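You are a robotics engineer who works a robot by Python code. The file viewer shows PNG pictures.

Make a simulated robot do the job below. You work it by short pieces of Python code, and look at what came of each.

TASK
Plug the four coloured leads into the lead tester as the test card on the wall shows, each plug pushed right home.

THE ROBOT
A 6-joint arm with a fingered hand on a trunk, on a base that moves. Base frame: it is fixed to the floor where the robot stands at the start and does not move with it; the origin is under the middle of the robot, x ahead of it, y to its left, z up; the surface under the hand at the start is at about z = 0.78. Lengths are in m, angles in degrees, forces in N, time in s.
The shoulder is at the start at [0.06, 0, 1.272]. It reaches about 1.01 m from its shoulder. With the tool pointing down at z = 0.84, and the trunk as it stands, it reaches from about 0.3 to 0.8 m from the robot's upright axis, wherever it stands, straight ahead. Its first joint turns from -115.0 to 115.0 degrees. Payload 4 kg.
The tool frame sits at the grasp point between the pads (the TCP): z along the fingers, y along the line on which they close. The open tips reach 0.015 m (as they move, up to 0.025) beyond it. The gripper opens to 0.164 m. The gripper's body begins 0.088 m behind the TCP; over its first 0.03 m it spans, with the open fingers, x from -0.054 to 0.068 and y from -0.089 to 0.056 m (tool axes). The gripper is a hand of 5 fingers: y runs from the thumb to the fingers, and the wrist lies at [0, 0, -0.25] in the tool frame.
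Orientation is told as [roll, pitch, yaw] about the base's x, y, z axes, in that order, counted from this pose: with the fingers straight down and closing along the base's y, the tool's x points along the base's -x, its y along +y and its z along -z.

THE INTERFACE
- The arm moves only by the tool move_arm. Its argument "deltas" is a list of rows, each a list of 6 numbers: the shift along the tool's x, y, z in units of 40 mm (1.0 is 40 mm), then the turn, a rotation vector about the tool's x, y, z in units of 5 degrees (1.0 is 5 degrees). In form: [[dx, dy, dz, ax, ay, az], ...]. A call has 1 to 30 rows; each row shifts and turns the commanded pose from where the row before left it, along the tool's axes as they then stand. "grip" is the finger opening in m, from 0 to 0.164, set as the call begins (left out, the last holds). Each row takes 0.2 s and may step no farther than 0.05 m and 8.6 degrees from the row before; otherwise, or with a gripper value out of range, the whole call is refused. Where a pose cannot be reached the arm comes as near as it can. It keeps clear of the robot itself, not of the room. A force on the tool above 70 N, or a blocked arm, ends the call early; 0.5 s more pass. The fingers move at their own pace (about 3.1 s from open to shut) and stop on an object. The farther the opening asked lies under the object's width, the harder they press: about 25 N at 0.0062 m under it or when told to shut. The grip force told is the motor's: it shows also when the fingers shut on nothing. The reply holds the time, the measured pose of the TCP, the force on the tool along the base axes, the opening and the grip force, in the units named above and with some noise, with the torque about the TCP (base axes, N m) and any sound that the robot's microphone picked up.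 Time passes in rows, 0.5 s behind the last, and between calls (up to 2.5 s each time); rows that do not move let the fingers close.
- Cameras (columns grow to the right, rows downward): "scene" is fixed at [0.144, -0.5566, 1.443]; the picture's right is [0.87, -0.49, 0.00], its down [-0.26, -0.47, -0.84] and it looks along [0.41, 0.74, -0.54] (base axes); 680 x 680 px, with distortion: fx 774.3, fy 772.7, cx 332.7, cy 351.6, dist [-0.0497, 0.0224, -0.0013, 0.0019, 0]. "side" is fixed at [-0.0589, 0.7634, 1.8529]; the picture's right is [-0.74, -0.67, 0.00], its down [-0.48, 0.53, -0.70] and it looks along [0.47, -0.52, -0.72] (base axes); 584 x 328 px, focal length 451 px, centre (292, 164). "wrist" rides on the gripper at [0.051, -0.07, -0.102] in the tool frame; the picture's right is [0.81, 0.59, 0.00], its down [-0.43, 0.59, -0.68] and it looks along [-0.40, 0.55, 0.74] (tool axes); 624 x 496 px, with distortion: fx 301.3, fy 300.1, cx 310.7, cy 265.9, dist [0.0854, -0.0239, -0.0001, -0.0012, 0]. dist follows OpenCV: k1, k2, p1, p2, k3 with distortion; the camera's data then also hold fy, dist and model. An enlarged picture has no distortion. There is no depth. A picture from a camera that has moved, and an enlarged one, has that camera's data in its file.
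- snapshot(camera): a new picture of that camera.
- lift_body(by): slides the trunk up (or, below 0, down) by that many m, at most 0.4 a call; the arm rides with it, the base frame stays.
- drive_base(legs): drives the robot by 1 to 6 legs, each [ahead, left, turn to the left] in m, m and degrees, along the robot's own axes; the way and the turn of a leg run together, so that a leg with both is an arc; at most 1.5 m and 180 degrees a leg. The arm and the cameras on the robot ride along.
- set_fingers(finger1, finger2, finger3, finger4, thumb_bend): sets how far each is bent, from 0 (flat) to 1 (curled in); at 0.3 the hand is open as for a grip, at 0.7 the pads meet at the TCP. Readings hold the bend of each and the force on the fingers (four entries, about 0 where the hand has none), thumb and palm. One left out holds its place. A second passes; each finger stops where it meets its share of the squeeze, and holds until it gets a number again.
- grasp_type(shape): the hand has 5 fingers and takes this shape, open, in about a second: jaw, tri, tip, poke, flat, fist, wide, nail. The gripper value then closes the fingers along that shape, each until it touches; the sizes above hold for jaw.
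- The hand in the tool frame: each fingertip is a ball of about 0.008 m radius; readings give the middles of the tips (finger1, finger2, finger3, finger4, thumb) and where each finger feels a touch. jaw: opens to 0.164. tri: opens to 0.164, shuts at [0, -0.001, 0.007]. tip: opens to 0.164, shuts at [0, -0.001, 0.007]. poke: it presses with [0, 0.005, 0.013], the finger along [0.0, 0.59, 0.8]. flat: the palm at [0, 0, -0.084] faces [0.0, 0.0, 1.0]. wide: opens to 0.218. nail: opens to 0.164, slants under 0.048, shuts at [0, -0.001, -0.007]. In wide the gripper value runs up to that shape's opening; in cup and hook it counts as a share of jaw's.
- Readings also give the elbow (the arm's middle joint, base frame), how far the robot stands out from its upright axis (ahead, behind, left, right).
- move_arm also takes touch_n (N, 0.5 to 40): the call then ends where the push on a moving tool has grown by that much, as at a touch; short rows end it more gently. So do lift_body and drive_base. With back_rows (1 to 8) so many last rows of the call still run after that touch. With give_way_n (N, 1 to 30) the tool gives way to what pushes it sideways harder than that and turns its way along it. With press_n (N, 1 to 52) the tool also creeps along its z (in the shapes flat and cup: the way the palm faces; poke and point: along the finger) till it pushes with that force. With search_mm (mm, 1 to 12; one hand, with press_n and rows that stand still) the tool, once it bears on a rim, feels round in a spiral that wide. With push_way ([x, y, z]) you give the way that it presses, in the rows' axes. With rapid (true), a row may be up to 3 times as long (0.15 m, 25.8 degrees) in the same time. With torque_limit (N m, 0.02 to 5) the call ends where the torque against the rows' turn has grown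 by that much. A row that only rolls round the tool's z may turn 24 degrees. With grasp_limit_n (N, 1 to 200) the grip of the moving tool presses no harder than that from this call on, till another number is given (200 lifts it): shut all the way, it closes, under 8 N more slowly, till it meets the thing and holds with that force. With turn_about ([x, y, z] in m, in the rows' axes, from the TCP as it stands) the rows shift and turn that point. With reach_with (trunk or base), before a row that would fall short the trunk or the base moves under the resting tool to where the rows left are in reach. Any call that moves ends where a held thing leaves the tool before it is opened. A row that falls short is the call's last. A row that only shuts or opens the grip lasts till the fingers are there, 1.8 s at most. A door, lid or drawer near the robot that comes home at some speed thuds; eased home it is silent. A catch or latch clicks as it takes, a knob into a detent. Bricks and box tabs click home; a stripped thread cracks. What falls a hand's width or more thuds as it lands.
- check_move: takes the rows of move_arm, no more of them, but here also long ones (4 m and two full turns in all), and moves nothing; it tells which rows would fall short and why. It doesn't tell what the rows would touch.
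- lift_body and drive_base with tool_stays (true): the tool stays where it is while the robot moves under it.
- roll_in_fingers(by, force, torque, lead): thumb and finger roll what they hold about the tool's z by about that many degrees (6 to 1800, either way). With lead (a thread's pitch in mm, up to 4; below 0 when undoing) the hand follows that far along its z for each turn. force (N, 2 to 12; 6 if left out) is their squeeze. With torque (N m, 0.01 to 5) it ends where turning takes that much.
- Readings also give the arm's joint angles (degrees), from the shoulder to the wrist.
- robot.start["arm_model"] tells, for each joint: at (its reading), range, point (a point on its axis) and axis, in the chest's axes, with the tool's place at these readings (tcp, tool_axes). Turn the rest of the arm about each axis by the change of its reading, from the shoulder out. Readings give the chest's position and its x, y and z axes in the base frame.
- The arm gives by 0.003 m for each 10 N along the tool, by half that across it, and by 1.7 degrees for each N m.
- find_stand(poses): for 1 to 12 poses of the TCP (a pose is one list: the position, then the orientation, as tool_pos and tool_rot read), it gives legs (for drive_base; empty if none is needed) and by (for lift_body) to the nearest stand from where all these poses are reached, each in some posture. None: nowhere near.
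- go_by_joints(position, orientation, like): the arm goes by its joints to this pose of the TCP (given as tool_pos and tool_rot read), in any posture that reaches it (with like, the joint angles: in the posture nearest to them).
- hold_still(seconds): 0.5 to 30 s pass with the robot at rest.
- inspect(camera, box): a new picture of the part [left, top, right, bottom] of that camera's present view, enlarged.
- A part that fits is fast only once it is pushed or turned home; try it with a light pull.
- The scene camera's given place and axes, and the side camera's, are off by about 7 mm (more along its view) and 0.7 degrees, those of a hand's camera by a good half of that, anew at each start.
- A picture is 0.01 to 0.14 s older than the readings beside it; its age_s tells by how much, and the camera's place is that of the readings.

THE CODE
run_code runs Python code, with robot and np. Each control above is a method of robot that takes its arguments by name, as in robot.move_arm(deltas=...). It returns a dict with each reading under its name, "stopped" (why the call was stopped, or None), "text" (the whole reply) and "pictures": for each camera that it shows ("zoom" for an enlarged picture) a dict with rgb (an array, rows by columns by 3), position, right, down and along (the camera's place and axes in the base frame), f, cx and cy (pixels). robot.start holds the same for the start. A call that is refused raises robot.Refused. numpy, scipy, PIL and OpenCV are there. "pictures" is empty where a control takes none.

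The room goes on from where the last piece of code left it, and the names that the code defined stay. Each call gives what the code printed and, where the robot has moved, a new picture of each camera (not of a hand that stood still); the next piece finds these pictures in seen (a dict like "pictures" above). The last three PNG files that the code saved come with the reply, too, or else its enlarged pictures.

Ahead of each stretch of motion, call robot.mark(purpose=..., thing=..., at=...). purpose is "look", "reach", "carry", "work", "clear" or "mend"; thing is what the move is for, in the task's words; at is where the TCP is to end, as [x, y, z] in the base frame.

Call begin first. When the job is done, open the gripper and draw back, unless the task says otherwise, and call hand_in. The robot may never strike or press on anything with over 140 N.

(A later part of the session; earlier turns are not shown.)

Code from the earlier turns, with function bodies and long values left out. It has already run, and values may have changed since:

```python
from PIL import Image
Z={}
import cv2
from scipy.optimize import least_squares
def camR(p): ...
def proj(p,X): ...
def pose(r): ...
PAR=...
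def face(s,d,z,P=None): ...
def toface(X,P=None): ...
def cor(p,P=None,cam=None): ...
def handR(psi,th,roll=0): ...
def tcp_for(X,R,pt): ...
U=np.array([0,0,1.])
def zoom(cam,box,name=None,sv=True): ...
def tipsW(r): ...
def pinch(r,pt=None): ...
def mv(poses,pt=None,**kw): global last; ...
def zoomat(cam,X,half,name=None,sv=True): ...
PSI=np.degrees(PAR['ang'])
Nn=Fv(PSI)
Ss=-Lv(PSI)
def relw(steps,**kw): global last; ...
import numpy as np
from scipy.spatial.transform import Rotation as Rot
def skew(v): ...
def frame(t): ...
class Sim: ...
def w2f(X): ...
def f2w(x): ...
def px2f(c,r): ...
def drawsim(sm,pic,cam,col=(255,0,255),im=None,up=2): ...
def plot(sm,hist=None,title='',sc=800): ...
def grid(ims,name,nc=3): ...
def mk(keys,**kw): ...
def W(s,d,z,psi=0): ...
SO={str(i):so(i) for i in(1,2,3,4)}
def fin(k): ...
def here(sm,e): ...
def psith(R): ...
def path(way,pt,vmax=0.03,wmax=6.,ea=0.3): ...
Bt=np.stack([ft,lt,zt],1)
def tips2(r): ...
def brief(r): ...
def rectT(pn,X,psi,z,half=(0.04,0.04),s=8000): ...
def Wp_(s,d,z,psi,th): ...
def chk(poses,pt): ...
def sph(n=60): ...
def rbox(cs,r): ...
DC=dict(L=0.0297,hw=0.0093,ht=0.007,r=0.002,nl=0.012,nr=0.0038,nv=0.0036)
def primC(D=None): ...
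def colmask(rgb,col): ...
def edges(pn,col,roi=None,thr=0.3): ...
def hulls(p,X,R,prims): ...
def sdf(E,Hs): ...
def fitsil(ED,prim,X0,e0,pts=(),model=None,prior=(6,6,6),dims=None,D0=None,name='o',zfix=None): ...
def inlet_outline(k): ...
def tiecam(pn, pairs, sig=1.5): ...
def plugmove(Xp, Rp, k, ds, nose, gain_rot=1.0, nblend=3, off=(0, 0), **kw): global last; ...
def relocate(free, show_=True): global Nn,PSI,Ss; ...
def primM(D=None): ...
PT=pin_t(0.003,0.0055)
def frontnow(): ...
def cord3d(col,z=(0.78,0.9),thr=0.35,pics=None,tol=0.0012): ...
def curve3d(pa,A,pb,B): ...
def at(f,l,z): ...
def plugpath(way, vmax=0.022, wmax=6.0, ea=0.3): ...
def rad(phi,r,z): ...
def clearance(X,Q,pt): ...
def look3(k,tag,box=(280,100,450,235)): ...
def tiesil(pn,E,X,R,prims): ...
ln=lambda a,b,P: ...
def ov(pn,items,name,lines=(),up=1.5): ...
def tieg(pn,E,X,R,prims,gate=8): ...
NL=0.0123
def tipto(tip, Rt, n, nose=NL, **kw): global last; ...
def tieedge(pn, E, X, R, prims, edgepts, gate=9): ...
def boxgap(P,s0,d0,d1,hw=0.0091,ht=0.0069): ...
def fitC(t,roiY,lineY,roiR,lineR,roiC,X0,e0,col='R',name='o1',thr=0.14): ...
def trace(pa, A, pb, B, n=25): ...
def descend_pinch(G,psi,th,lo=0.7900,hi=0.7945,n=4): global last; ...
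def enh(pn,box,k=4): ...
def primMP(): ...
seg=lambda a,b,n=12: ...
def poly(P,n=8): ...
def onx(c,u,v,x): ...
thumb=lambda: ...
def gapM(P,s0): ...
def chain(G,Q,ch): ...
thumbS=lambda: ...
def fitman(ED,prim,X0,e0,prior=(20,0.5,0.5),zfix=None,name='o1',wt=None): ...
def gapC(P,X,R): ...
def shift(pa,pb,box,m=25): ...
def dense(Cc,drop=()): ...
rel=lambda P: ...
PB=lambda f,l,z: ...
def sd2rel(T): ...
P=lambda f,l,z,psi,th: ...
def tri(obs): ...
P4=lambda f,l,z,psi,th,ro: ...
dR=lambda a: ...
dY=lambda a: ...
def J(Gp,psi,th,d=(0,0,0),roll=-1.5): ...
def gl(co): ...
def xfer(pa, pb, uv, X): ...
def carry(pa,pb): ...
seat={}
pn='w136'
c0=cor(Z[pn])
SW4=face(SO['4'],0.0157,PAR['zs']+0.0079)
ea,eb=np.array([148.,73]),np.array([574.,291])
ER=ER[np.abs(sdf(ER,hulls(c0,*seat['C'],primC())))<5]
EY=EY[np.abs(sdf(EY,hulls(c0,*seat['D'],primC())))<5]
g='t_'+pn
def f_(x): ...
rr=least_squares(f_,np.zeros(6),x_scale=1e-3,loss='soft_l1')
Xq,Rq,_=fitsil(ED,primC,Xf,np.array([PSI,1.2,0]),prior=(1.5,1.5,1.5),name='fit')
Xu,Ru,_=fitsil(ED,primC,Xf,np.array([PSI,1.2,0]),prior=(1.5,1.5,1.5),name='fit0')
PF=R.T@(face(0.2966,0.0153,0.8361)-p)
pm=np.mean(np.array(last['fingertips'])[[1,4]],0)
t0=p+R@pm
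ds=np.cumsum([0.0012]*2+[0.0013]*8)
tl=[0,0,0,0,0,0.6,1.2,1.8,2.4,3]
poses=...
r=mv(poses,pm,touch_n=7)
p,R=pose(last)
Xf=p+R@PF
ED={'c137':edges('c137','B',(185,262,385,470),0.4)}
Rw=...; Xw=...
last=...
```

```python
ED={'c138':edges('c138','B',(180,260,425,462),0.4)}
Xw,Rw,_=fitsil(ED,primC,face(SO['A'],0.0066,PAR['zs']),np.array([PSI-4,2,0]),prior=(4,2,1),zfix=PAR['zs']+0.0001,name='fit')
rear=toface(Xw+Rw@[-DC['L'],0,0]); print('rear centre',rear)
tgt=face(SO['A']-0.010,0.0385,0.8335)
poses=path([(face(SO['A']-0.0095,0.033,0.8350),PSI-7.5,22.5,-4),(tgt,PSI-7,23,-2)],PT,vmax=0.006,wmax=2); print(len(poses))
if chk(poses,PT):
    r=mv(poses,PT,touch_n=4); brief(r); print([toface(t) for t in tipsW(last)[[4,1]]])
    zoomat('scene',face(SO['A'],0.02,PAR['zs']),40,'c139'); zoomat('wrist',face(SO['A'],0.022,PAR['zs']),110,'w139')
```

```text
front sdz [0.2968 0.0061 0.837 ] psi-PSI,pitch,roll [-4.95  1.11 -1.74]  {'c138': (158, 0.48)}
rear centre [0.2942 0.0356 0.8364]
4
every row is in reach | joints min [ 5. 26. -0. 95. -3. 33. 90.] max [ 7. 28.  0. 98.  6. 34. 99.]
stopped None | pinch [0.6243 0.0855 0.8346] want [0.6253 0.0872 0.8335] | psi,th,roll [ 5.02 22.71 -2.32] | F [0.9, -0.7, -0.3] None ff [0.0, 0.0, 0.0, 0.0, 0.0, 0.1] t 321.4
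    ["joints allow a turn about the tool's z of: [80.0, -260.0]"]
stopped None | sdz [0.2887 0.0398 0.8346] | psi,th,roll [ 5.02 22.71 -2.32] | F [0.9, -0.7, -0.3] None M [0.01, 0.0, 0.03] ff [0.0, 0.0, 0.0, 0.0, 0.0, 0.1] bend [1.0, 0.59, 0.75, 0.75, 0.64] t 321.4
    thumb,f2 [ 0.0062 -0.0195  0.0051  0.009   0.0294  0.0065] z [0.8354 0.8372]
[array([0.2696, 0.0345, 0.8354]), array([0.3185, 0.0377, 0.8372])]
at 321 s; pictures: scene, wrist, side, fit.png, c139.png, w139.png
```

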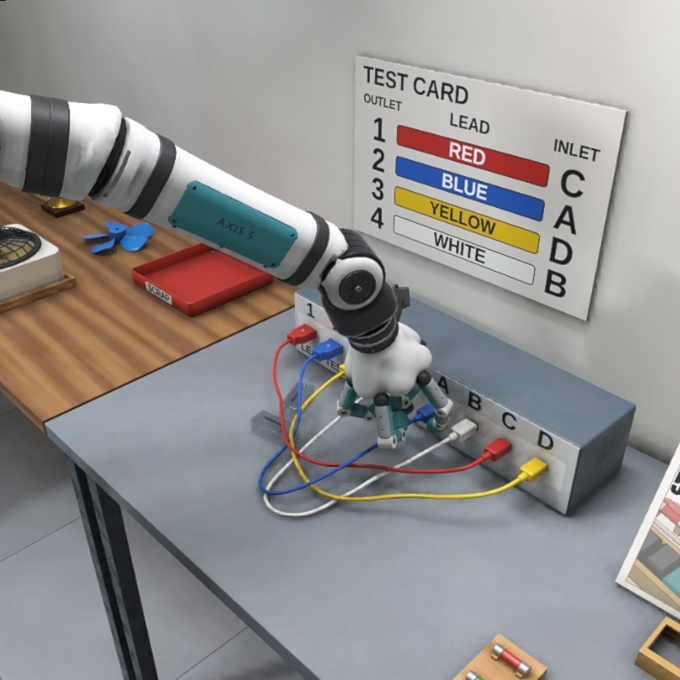

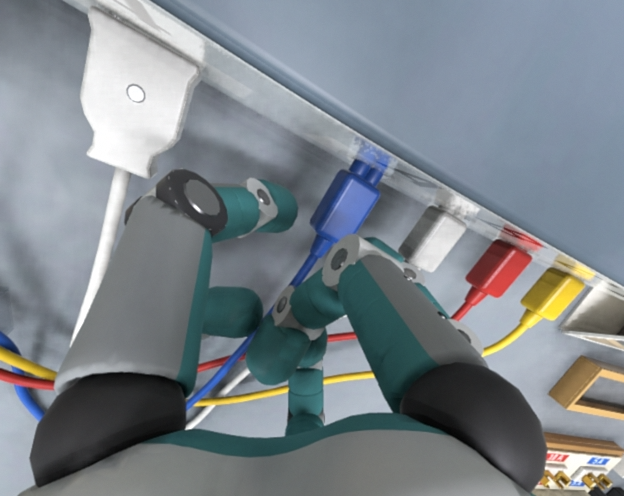

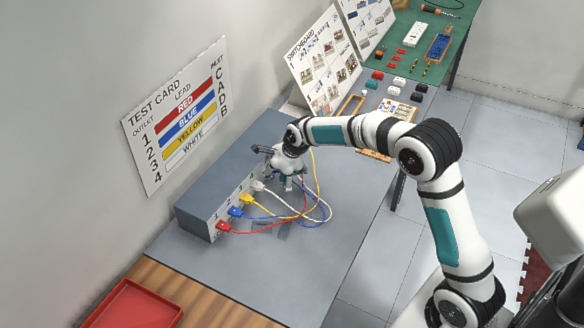

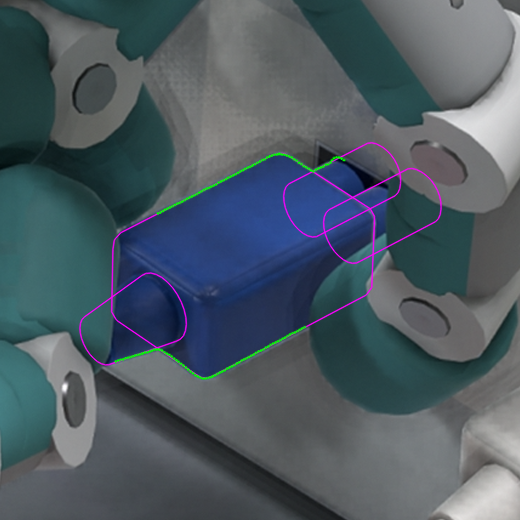

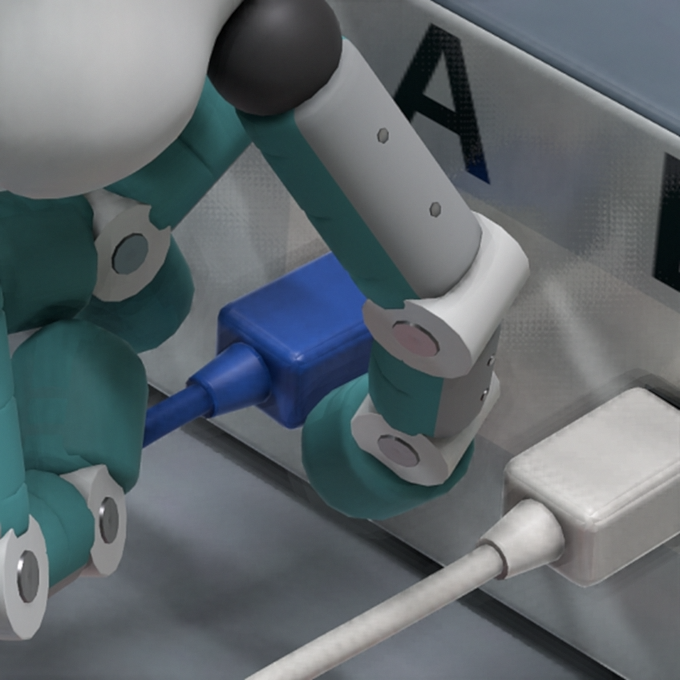

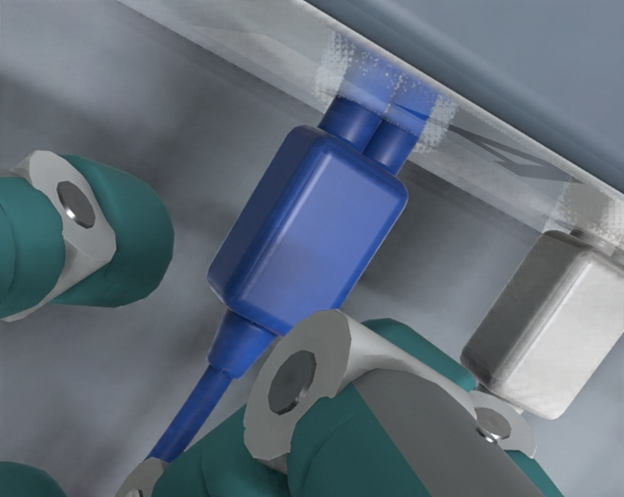

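```python
last=robot.set_fingers(finger2=0.8,thumb_bend=0.8); brief(last); print([toface(t) for t in tipsW(last)[[4,1]]])
zoomat('scene',face(SO['A'],0.02,PAR['zs']),40,'c140'); zoomat('wrist',face(SO['A'],0.022,PAR['zs']),110,'w140')
```

```text
stopped None | sdz [0.2889 0.0382 0.8344] | psi,th,roll [ 4.92 22.62 -2.29] | F [1.4, -0.8, -0.2] [0.46, -0.16, -0.06] M [-0.03, 0.0, -0.05] ff [0.0, 10.5, 0.0, 0.0, 0.0, 0.0] bend [1.0, 0.63, 0.75, 0.75, 0.84] t 322.7
    ['touch: [-, [0.0109, 0.0181, 0.0053], -, -, -]']
    thumb,f2 [-0.0045  0.0136 -0.0092  0.0024  0.0236  0.0058] z [0.8456 0.8348]
[array([0.3003, 0.0524, 0.8456]), array([0.3123, 0.0417, 0.8348])]
at 323 s; pictures: scene, wrist, side, c140.png, w140.png
```

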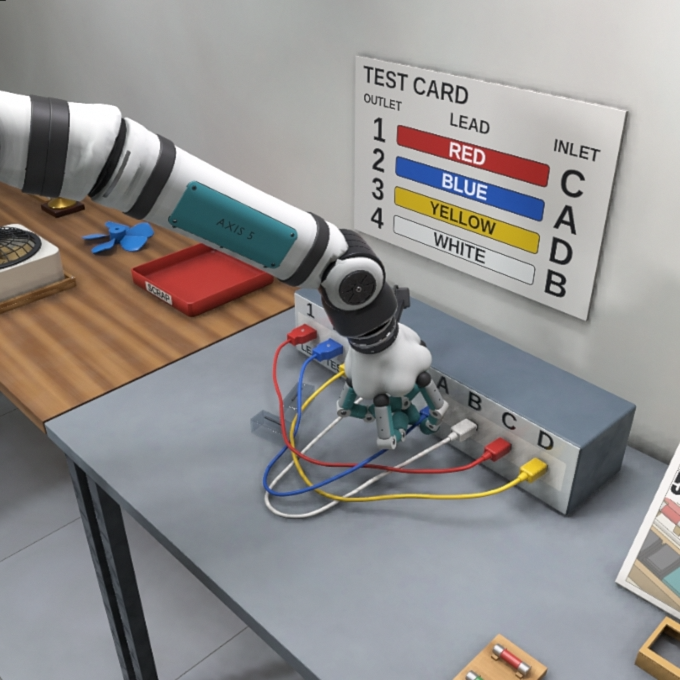

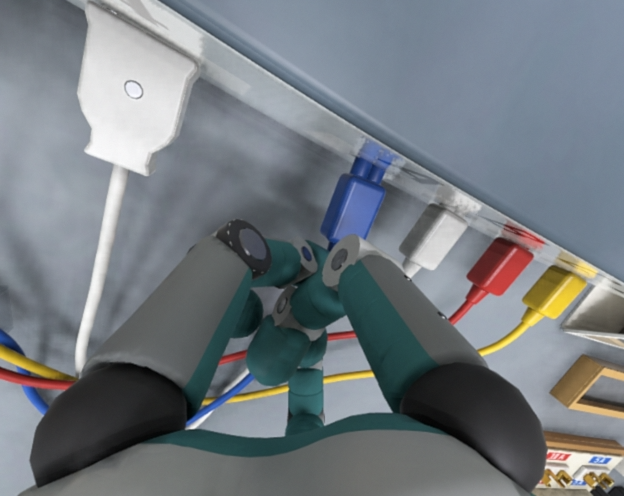

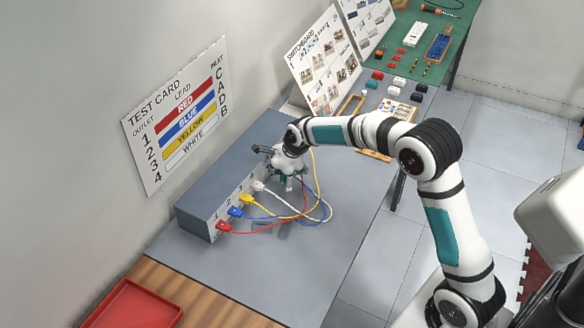

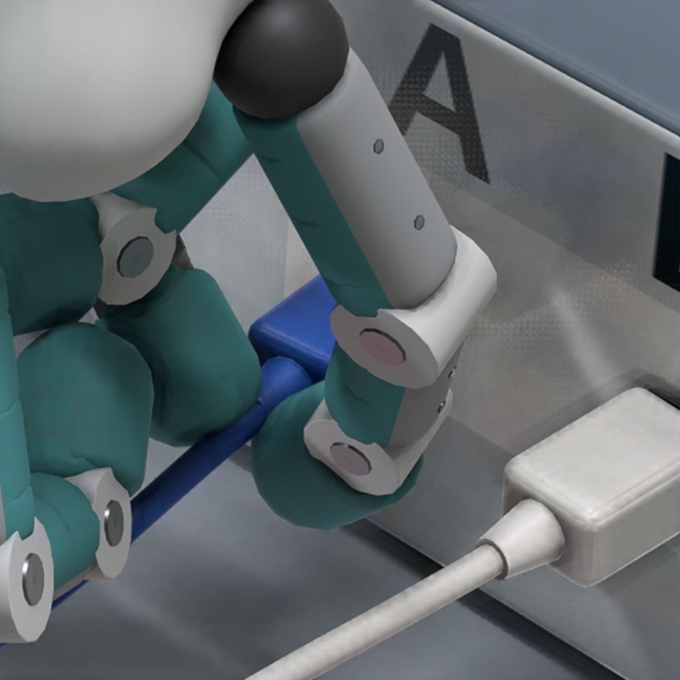

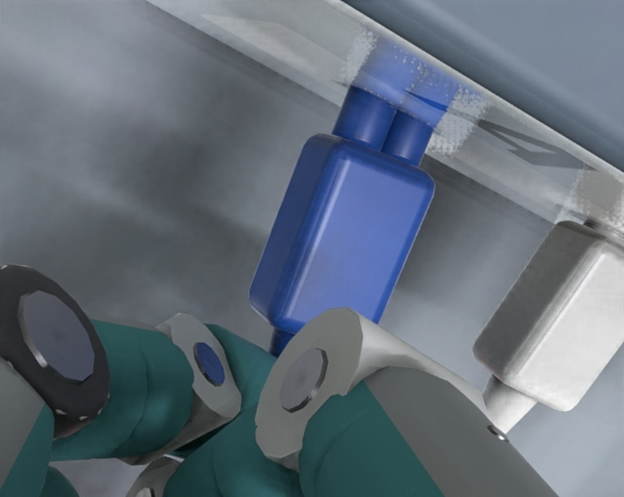

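```python
zoomat('wrist',face(SO['A']+0.03,0.02,PAR['zs']),170,'w141')
def tieRY(pn,roiR,roiY=None,sw=None):
    Z[pn]['grp']=None; c0=cor(Z[pn]); g='t_'+pn; S=[]
    for k,col,roi in (('C','R',roiR),('D','Y',roiY)):
        if roi is None: continue
        E=edges(pn,col,roi,0.3); P3=primC(); Hh=hulls(c0,*seat[k],[P3[0],P3[3]]); E=E[np.abs(sdf(E,Hh))<9]
        fr=proj(c0,seat[k][0]+seat[k][1]@np.array([[-0.005,0,0],[-0.03,0,0]]).T.T[0]*0+seat[k][1]@np.array([-0.005,0,0]))[0]; bk=proj(c0,seat[k][0]+seat[k][1]@np.array([-0.03,0,0]))[0]
        E=E[(E-fr)@(bk-fr)>0]; S.append((E,k))
    Z[pn]['grp']=g
    def f_(x):
        P_=dict(PAR); P_.update({'%s_%d'%(g,j):x[j] for j in range(6)}); c=cor(Z[pn],P_)
        return np.concatenate([sdf(E,hulls(c,*seat[k],primC()))/3 for E,k in S]+([(proj(c,SW4)[0]-sw)/1.0] if sw is not None else [])+[x[:3]/0.0008,x[3:]/np.radians(0.15)])
    rr=least_squares(f_,np.zeros(6),x_scale=1e-3,loss='soft_l1'); PAR.update({'%s_%d'%(g,j):rr.x[j] for j in range(6)}); print('tie',(rr.x[:3]*1000).round(2),np.degrees(rr.x[3:]).round(2),np.std(rr.fun[:-8]*3).round(2))
```

```text
at 323 s; pictures: w141.png
```

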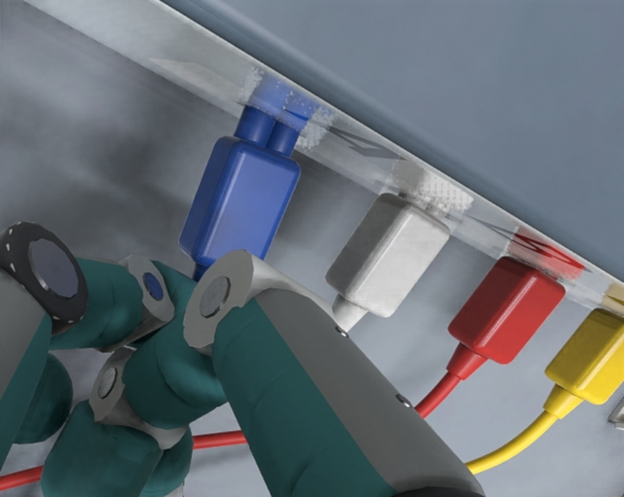

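```python
tieRY('w141',(440,250,575,385),(538,305,622,425)); carry('w141','w140')
ED={'w140':edges('w140','B',(240,125,445,345),0.35),'c140':edges('c140','B',(240,270,340,400),0.4)}
Xw,Rw,_=fitsil(ED,primC,face(SO['A'],0.007,PAR['zs']),np.array([PSI+3,2,0]),prior=(6,4,3),name='fit')
print('rear centre',toface(Xw+Rw@[-DC['L'],0,0]),'nose',toface(Xw+Rw@[NL,0,0]))
ca,ra=cor(Z['w141']),cor(dict(Z['w141'],grp=None)); dRw=camR(ca).T@camR(ra)
true=lambda X:ca['position']+dRw@(X-ra['position'])
print('PT true',toface(true(pinch(last))),'by readings',toface(pinch(last)),[toface(true(t)) for t in tipsW(last)[[4,1]]])
```

```text
tie [-0.53 -0.12  0.47] [-0.04  0.06  0.04] 1.71
front sdz [0.2982 0.006  0.8368] psi-PSI,pitch,roll [ 5.86 -1.72  1.19]  {'w140': (207, 1.0), 'c140': (33, 0.4)}
rear centre [0.3012 0.0355 0.8377] nose [ 0.297  -0.0062  0.8365]
PT true [0.2884 0.0385 0.8337] by readings [0.2889 0.0382 0.8344] [array([0.2998, 0.0527, 0.8449]), array([0.3118, 0.042 , 0.8341])]
at 323 s; pictures: fit.png
```

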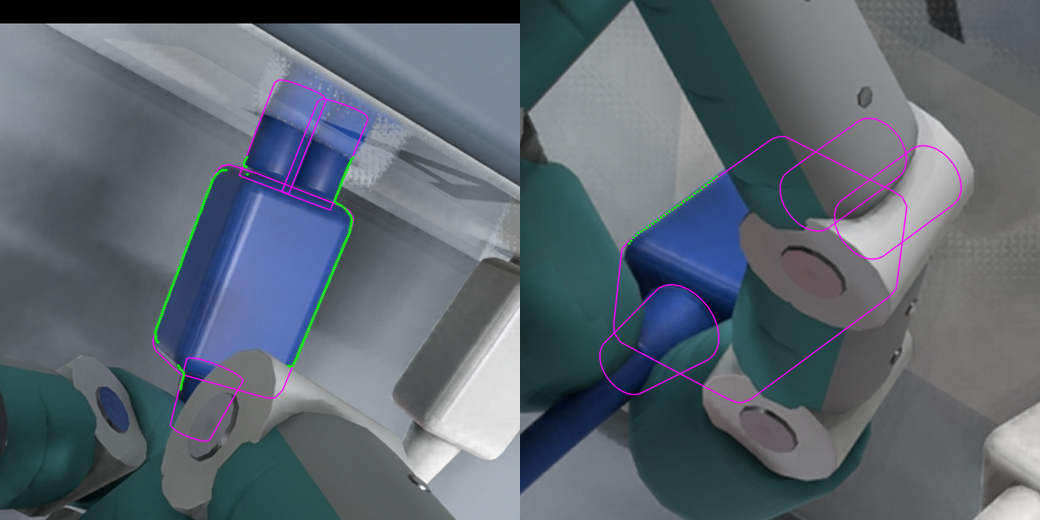

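```python
robot.mark(purpose='mend',thing="take blue lead's connector by its rear corners",at=[float(v) for v in pose(last)[0]+0.004*Ss+0.001*Nn])
last=robot.set_fingers(finger2=0.618,thumb_bend=0.64); brief(last)
r=relw([0.002*Ss+0.0005*Nn+0.0003*U,0.002*Ss+0.0005*Nn+0.0003*U]); print([toface(t) for t in tipsW(last)[[4,1]]])
zoomat('scene',face(SO['A'],0.02,PAR['zs']),40,'c142'); zoomat('wrist',face(SO['A']+0.03,0.02,PAR['zs']),170,'w143'); zoomat('wrist',face(SO['A'],0.022,PAR['zs']),110,'w142')
```

```text
stopped None | sdz [0.2868 0.0403 0.834 ] | psi,th,roll [ 5.02 22.62 -2.29] | F [-0.8, -1.0, -0.9] [-1.01, -0.39, 0.14] M [0.03, -0.03, 0.0] ff [0.0, 0.3, 0.0, 0.0, 0.0, 0.1] bend [1.0, 0.61, 0.75, 0.75, 0.64] t 324.2
    ['touch: [-, [0.0149, 0.0154, 0.0065], -, -, -]']
    thumb,f2 [ 0.0054 -0.0173  0.0048  0.0086  0.0257  0.0072] z [0.8349 0.8356]
stopped None | sdz [0.2918 0.0372 0.8347] | psi,th,roll [ 5.02 22.62 -2.29] | F [-0.2, 0.0, -0.2] None M [-0.03, 0.01, 0.0] ff [0.0, 0.0, 0.1, 0.0, 0.0, 0.0] bend [1.0, 0.61, 0.75, 0.75, 0.64] t 325.1
    thumb,f2 [ 0.0054 -0.0173  0.0048  0.0086  0.0252  0.0055] z [0.8356 0.8379]
[array([0.2749, 0.0331, 0.8356]), array([0.3173, 0.0353, 0.8379])]
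at 325 s; pictures: scene, wrist, side, c142.png, w143.png, w142.png
```

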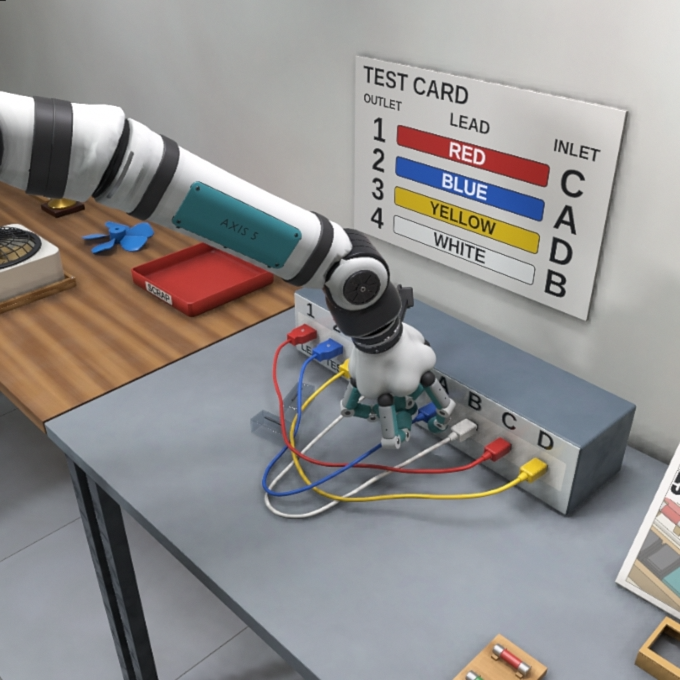

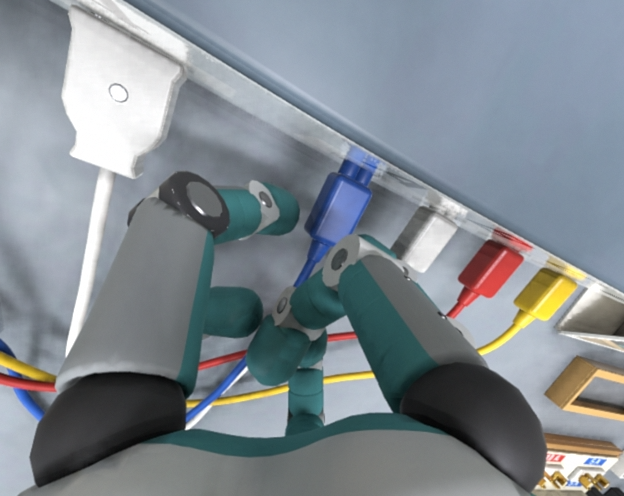

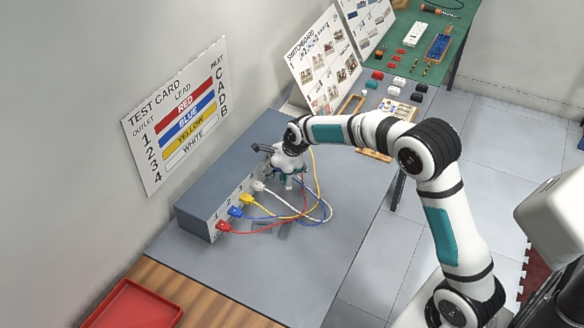

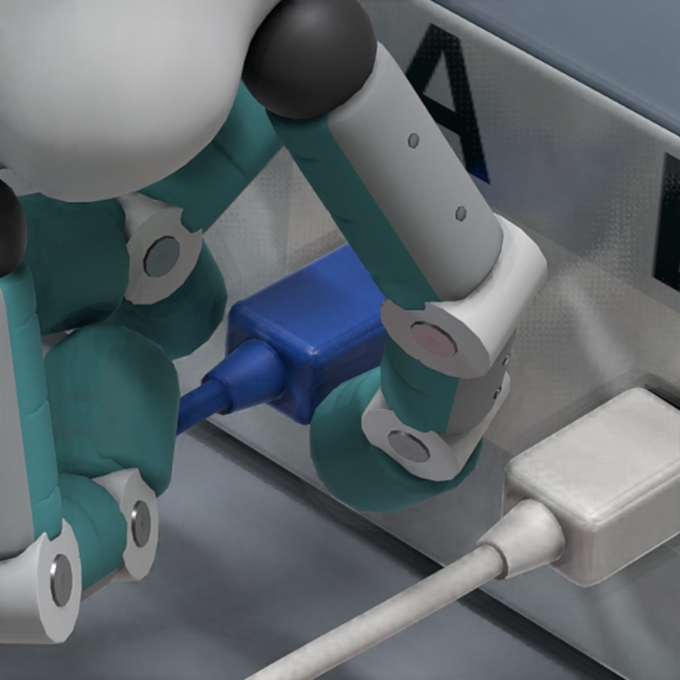

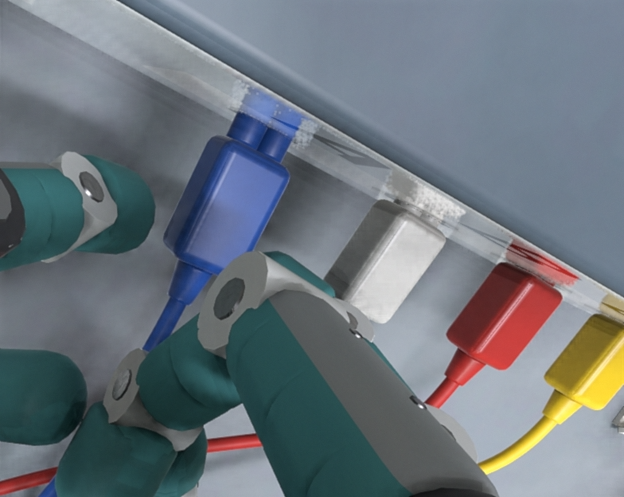

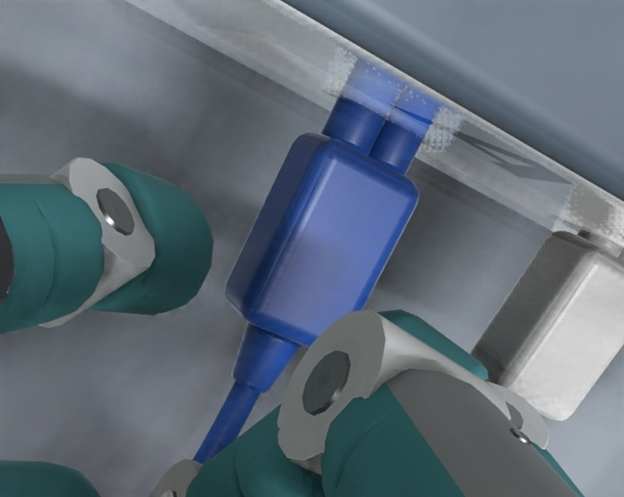

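```python
tieRY('w143',(438,255,572,390),(538,308,622,428)); carry('w143','w142')
ED={'w142':edges('w142','B',(215,125,430,400),0.35),'c142':edges('c142','B',(195,238,390,430),0.4)}
Xw,Rw,_=fitsil(ED,primC,face(SO['A'],0.006,PAR['zs']),np.array([PSI,0,0]),prior=(6,4,3),name='fit')
rear=toface(Xw+Rw@[-DC['L'],0,0]); print('rear centre',rear)
ca,ra=cor(Z['w143']),cor(dict(Z['w143'],grp=None)); dRw=camR(ca).T@camR(ra)
print('PT true',toface(true(pinch(last))),'by readings',toface(pinch(last)))
p,R=pose(last)
for nm,v in (('thumb',(0.0035,-0.0115,0.005)),('thumb late',(0.0023,-0.0055,0.0033)),('f2',(0.007,0.022,0.006))): print(nm,toface(true(p+R@Bt@np.array(v))))
```

```text
tie [ 0.05 -1.09  0.13] [-0.12 -0.01  0.09] 0.74
front sdz [0.2969 0.0056 0.8369] psi-PSI,pitch,roll [-0.35 -2.9  -0.42]  {'w142': (223, 1.06), 'c142': (142, 1.17)}
rear centre [0.2967 0.0352 0.8384]
PT true [0.2914 0.0361 0.834 ] by readings [0.2918 0.0372 0.8347]
thumb [0.28   0.0343 0.8342]
thumb late [0.2857 0.0368 0.8356]
f2 [0.3137 0.035  0.836 ]
at 325 s; pictures: fit.png
```

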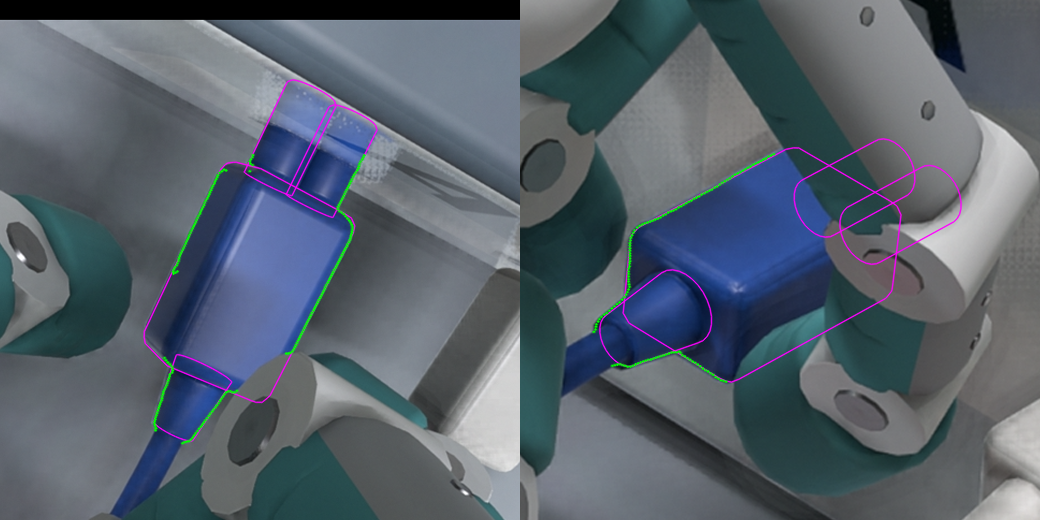

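```python
last=robot.set_fingers(finger2=0.8,thumb_bend=0.8); brief(last); print([toface(t) for t in tipsW(last)[[4,1]]])
zoomat('scene',face(SO['A'],0.02,PAR['zs']),40,'c144'); zoomat('wrist',face(SO['A'],0.022,PAR['zs']),110,'w144')
```

```text
stopped None | sdz [0.2907 0.0392 0.8338] | psi,th,roll [ 5.09 22.59 -2.38] | F [-3.0, 0.4, -0.2] [-0.16, 0.39, -0.21] M [-0.06, -0.01, 0.05] ff [0.1, 9.8, 0.0, 0.0, 13.8, 0.1] bend [1.0, 0.62, 0.75, 0.75, 0.72] t 326.3
    ['touch: [-, [0.0133, 0.0156, 0.0082], -, -, [0.0057, -0.0019, 0.0068]]']
    thumb,f2 [ 0.0002 -0.0029  0.0024  0.007   0.0236  0.0078] z [0.8354 0.8342]
[array([0.2873, 0.0425, 0.8354]), array([0.3148, 0.0376, 0.8342])]
at 326 s; pictures: scene, wrist, side, c144.png, w144.png
```

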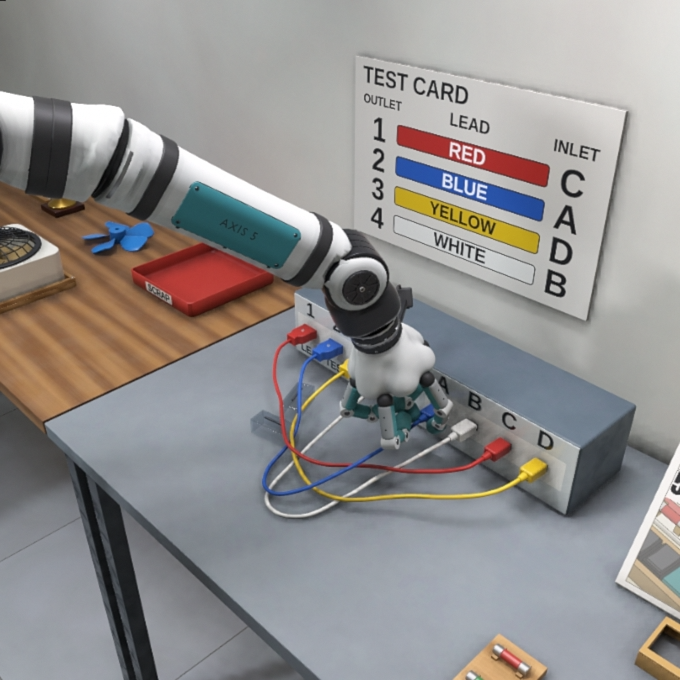

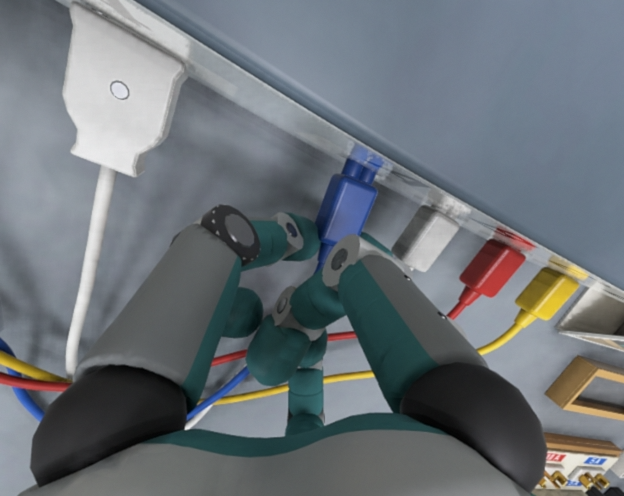

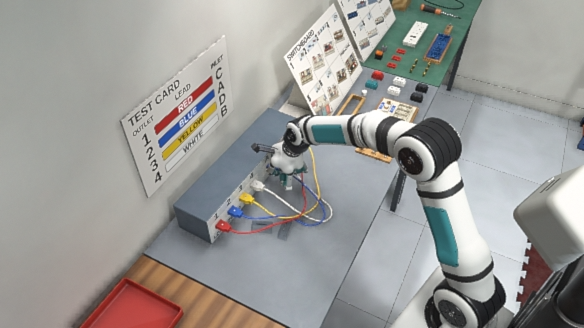

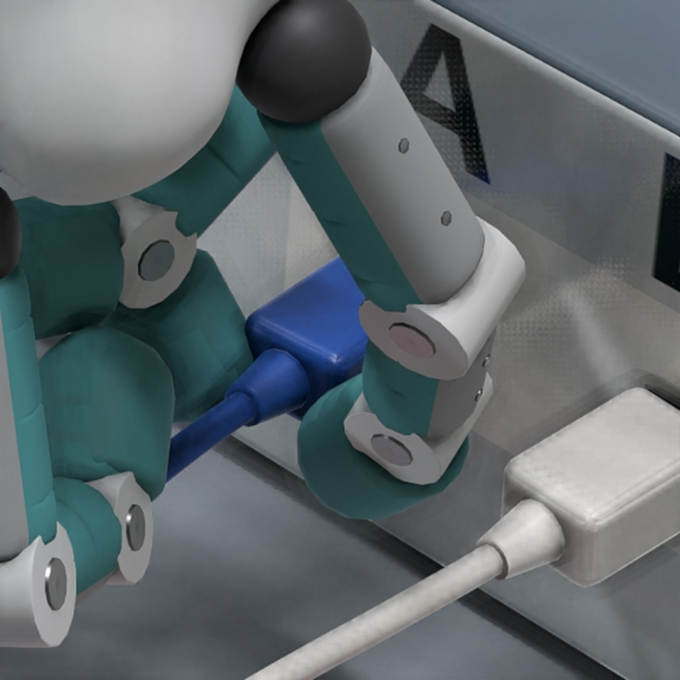

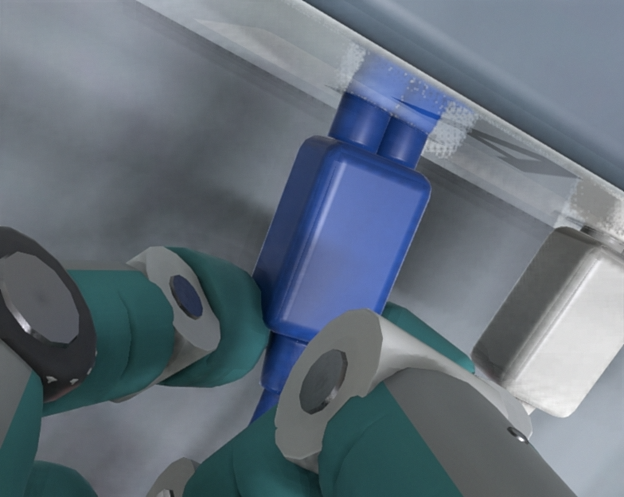

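```python
robot.mark(purpose='work',thing="push blue lead's connector right home in inlet A",at=[float(v) for v in pose(last)[0]+0.008*Nn-0.003*Ss])
r=relw([0.0012*Nn-0.0012*Ss+0.0004*U]*3+[0.0022*Nn]*6,touch_n=23); print([toface(t) for t in tipsW(last)[[4,1]]])
zoomat('scene',face(SO['A'],0.02,PAR['zs']),40,'c145'); zoomat('wrist',face(SO['A'],0.018,PAR['zs']),110,'w145')
```

```text
stopped None | sdz [0.2863 0.0296 0.8329] | psi,th,roll [ 5.08 21.9  -2.25] | F [-22.3, -0.5, -1.8] None M [-0.08, 0.06, -0.03] ff [0.0, 13.8, 0.0, 0.0, 30.4, 0.0] bend [1.0, 0.62, 0.75, 0.75, 0.73] t 328.6
    ['touch: [-, [0.01, 0.0165, 0.0073], -, -, [0.0047, -0.001, 0.0057]]', 'heard: snap']
    thumb,f2 [ 0.0009 -0.0017  0.0001  0.0041  0.0243  0.0069] z [0.8371 0.833 ]
[array([0.2839, 0.0333, 0.8371]), array([0.3106, 0.0312, 0.833 ])]
at 329 s; pictures: scene, wrist, side, c145.png, w145.png
```

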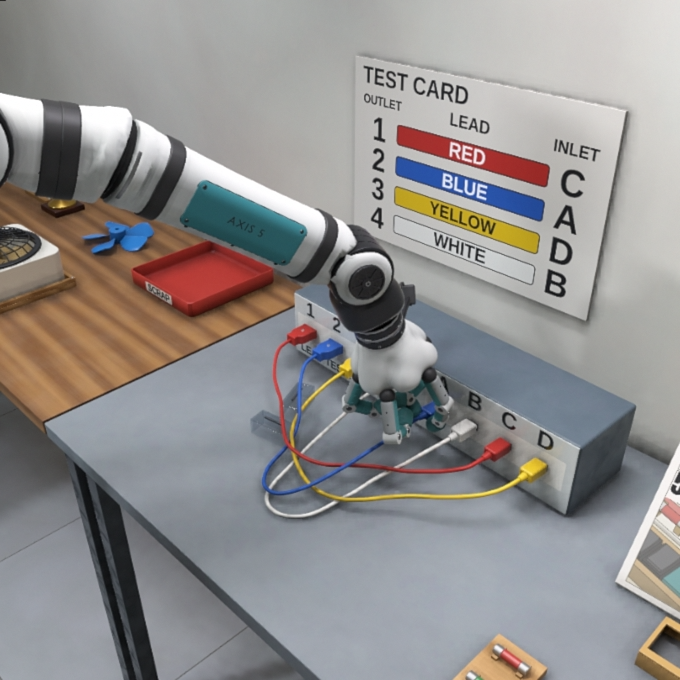

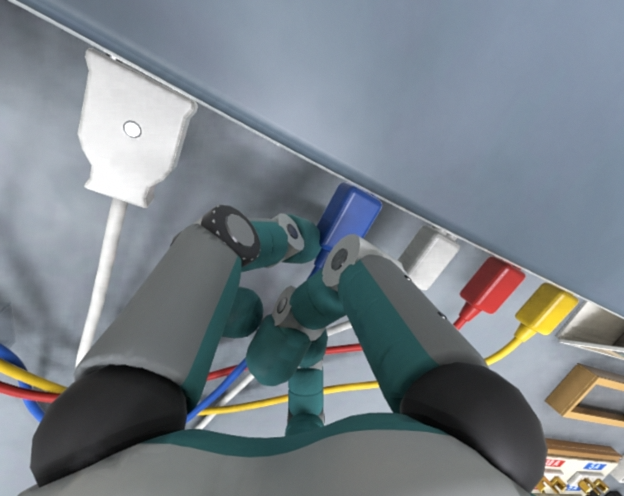

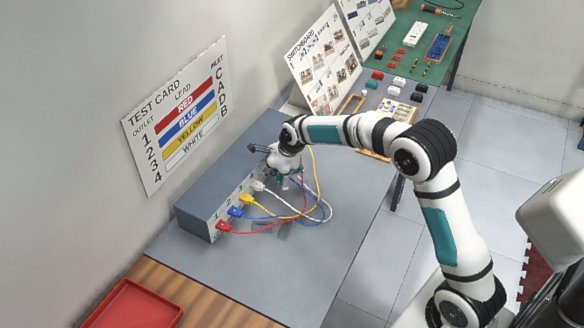

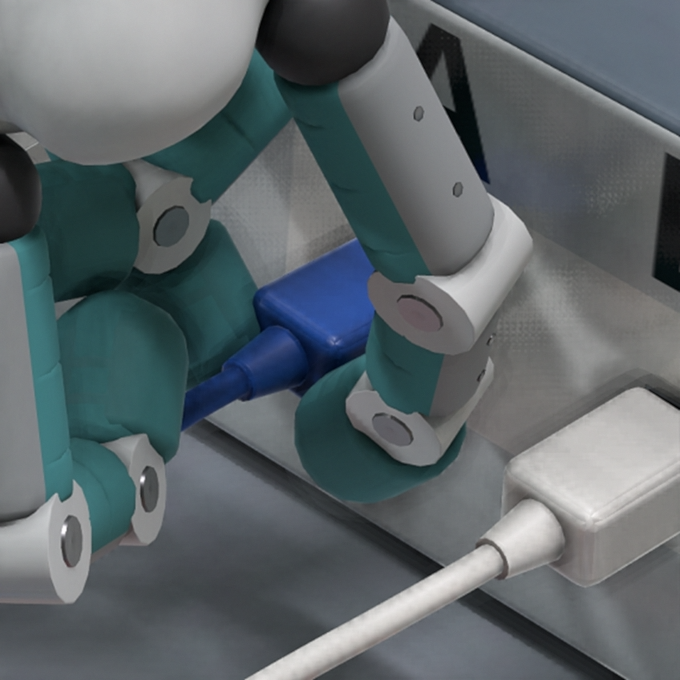

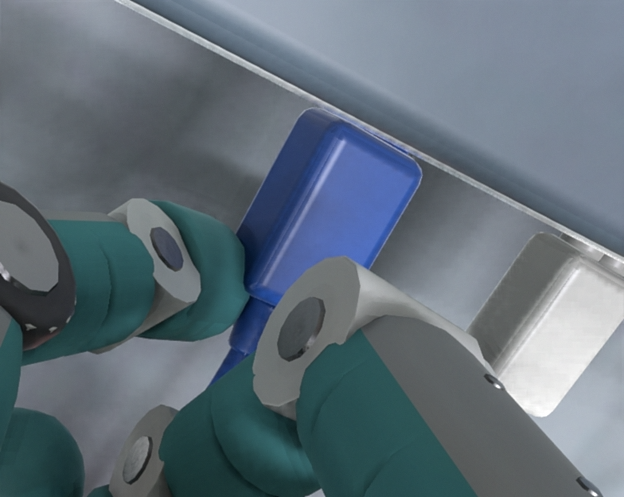

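```python
zoom('wrist',[75,25,215,136],'w146'); zoom('wrist',[400,200,500,280],'w147'); zoom('wrist',[470,235,590,330],'w148')
```

```text
at 329 s; pictures: w146.png, w147.png, w148.png
```

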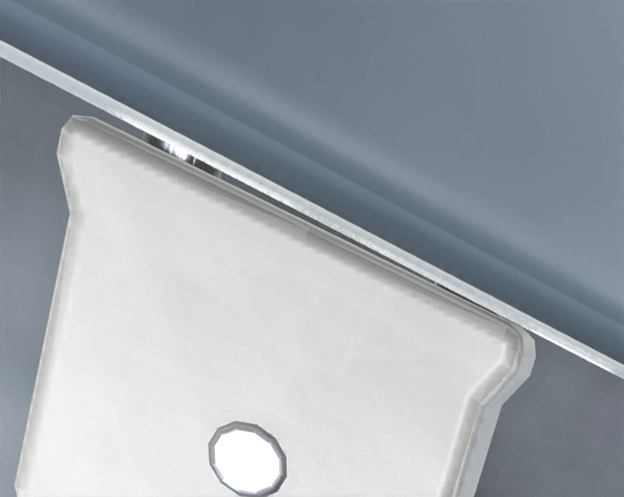

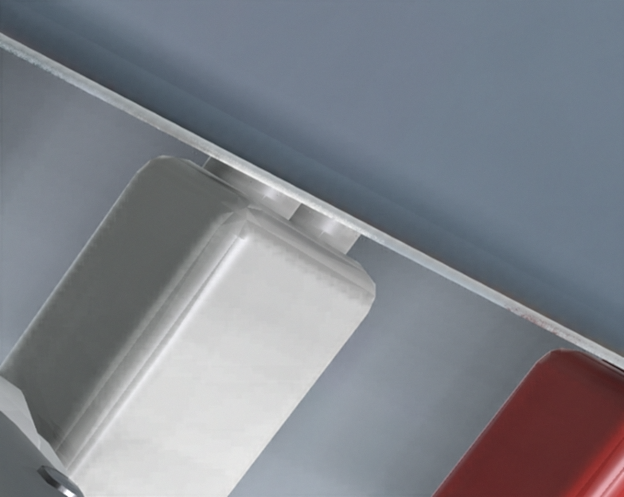

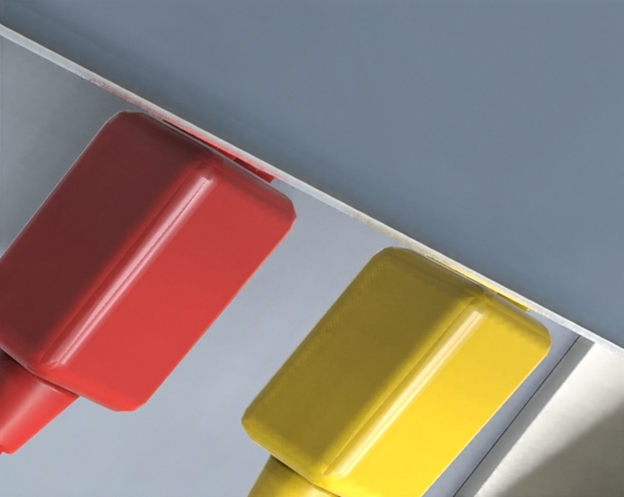

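```python
def viewat(pn,X,half=0.03,N=240):
    c=cor(Z[pn]); d=X-c['position']; dist=np.linalg.norm(d); d=d/dist; r_=np.cross(d,U); r_/=np.linalg.norm(r_); dn=np.cross(d,r_)
    g=np.linspace(-half,half,N); A=X+g[None,:,None]*r_+g[:,None,None]*dn; q=proj(c,A.reshape(-1,3)).reshape(N,N,2).astype(np.float32)
    H_,W_=Z[pn]['rgb'].shape[:2]; ok=((q[...,0]>0)&(q[...,0]<W_)&(q[...,1]>0)&(q[...,1]<H_)).mean()
    return cv2.remap(np.asarray(Z[pn]['rgb']).astype(np.uint8),q[...,0],q[...,1],cv2.INTER_CUBIC),ok,c['f']/dist/1000
for k in 'BC':
    X_=face(SO[k],0.014,PAR['zs']); ims=[]
    for pn in Z:
        if Z[pn].get('cam')=='scene' and pn[0]=='c' and pn[1:].isdigit() and int(pn[1:])>=70:
            im,ok,sc=viewat(pn,X_,0.024,260)
            if ok>0.8 and sc>1.5:
                im=im.copy(); cv2.putText(im,pn,(4,18),0,0.6,(0,255,0),2); cv2.line(im,(130,0),(130,259),(0,255,0),1); cv2.line(im,(0,130),(259,130),(0,255,0),1); ims.append(im)
    ims=ims[-15:]
    while len(ims)%5: ims.append(np.zeros_like(ims[0]))
    Image.fromarray(np.vstack([np.hstack(ims[i:i+5]) for i in range(0,len(ims),5)])).save('hist%s.png'%k)
```

```text
at 329 s; pictures: histB.png, histC.png
```

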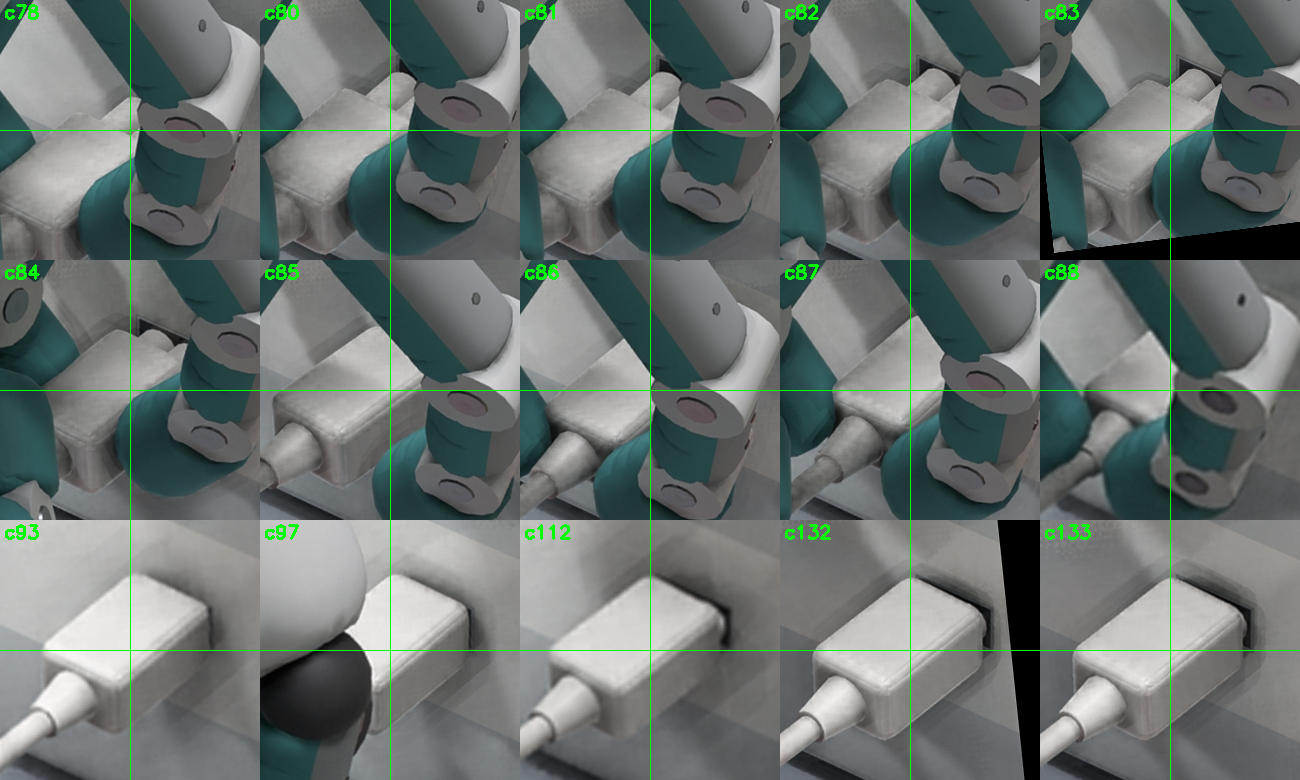

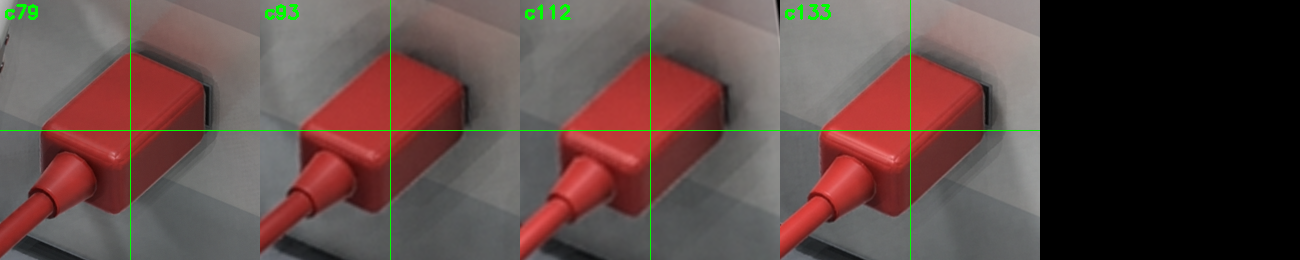

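```python
zoom('wrist',[483,243,535,284],'w149'); zoom('wrist',[535,268,587,309],'w150'); zoom('wrist',[335,170,392,215],'w151')
for pn,k in (('w149','C'),('w150','D'),('w151','A')):
    c=cor(Z[pn]); a,b=proj(c,[face(SO[k],0,PAR['zs']),face(SO[k],0.001,PAR['zs'])]); s1=proj(c,face(SO[k]+0.01,0,PAR['zs']))[0]; t=(s1-a)/np.linalg.norm(s1-a); print(k,'px per mm across the face line',abs((b-a)[0]*t[1]-(b-a)[1]*t[0]).round(2))
```

```text
C px per mm across the face line 22.24
D px per mm across the face line 20.11
A px per mm across the face line 26.06
at 329 s; pictures: w149.png, w150.png, w151.png
```

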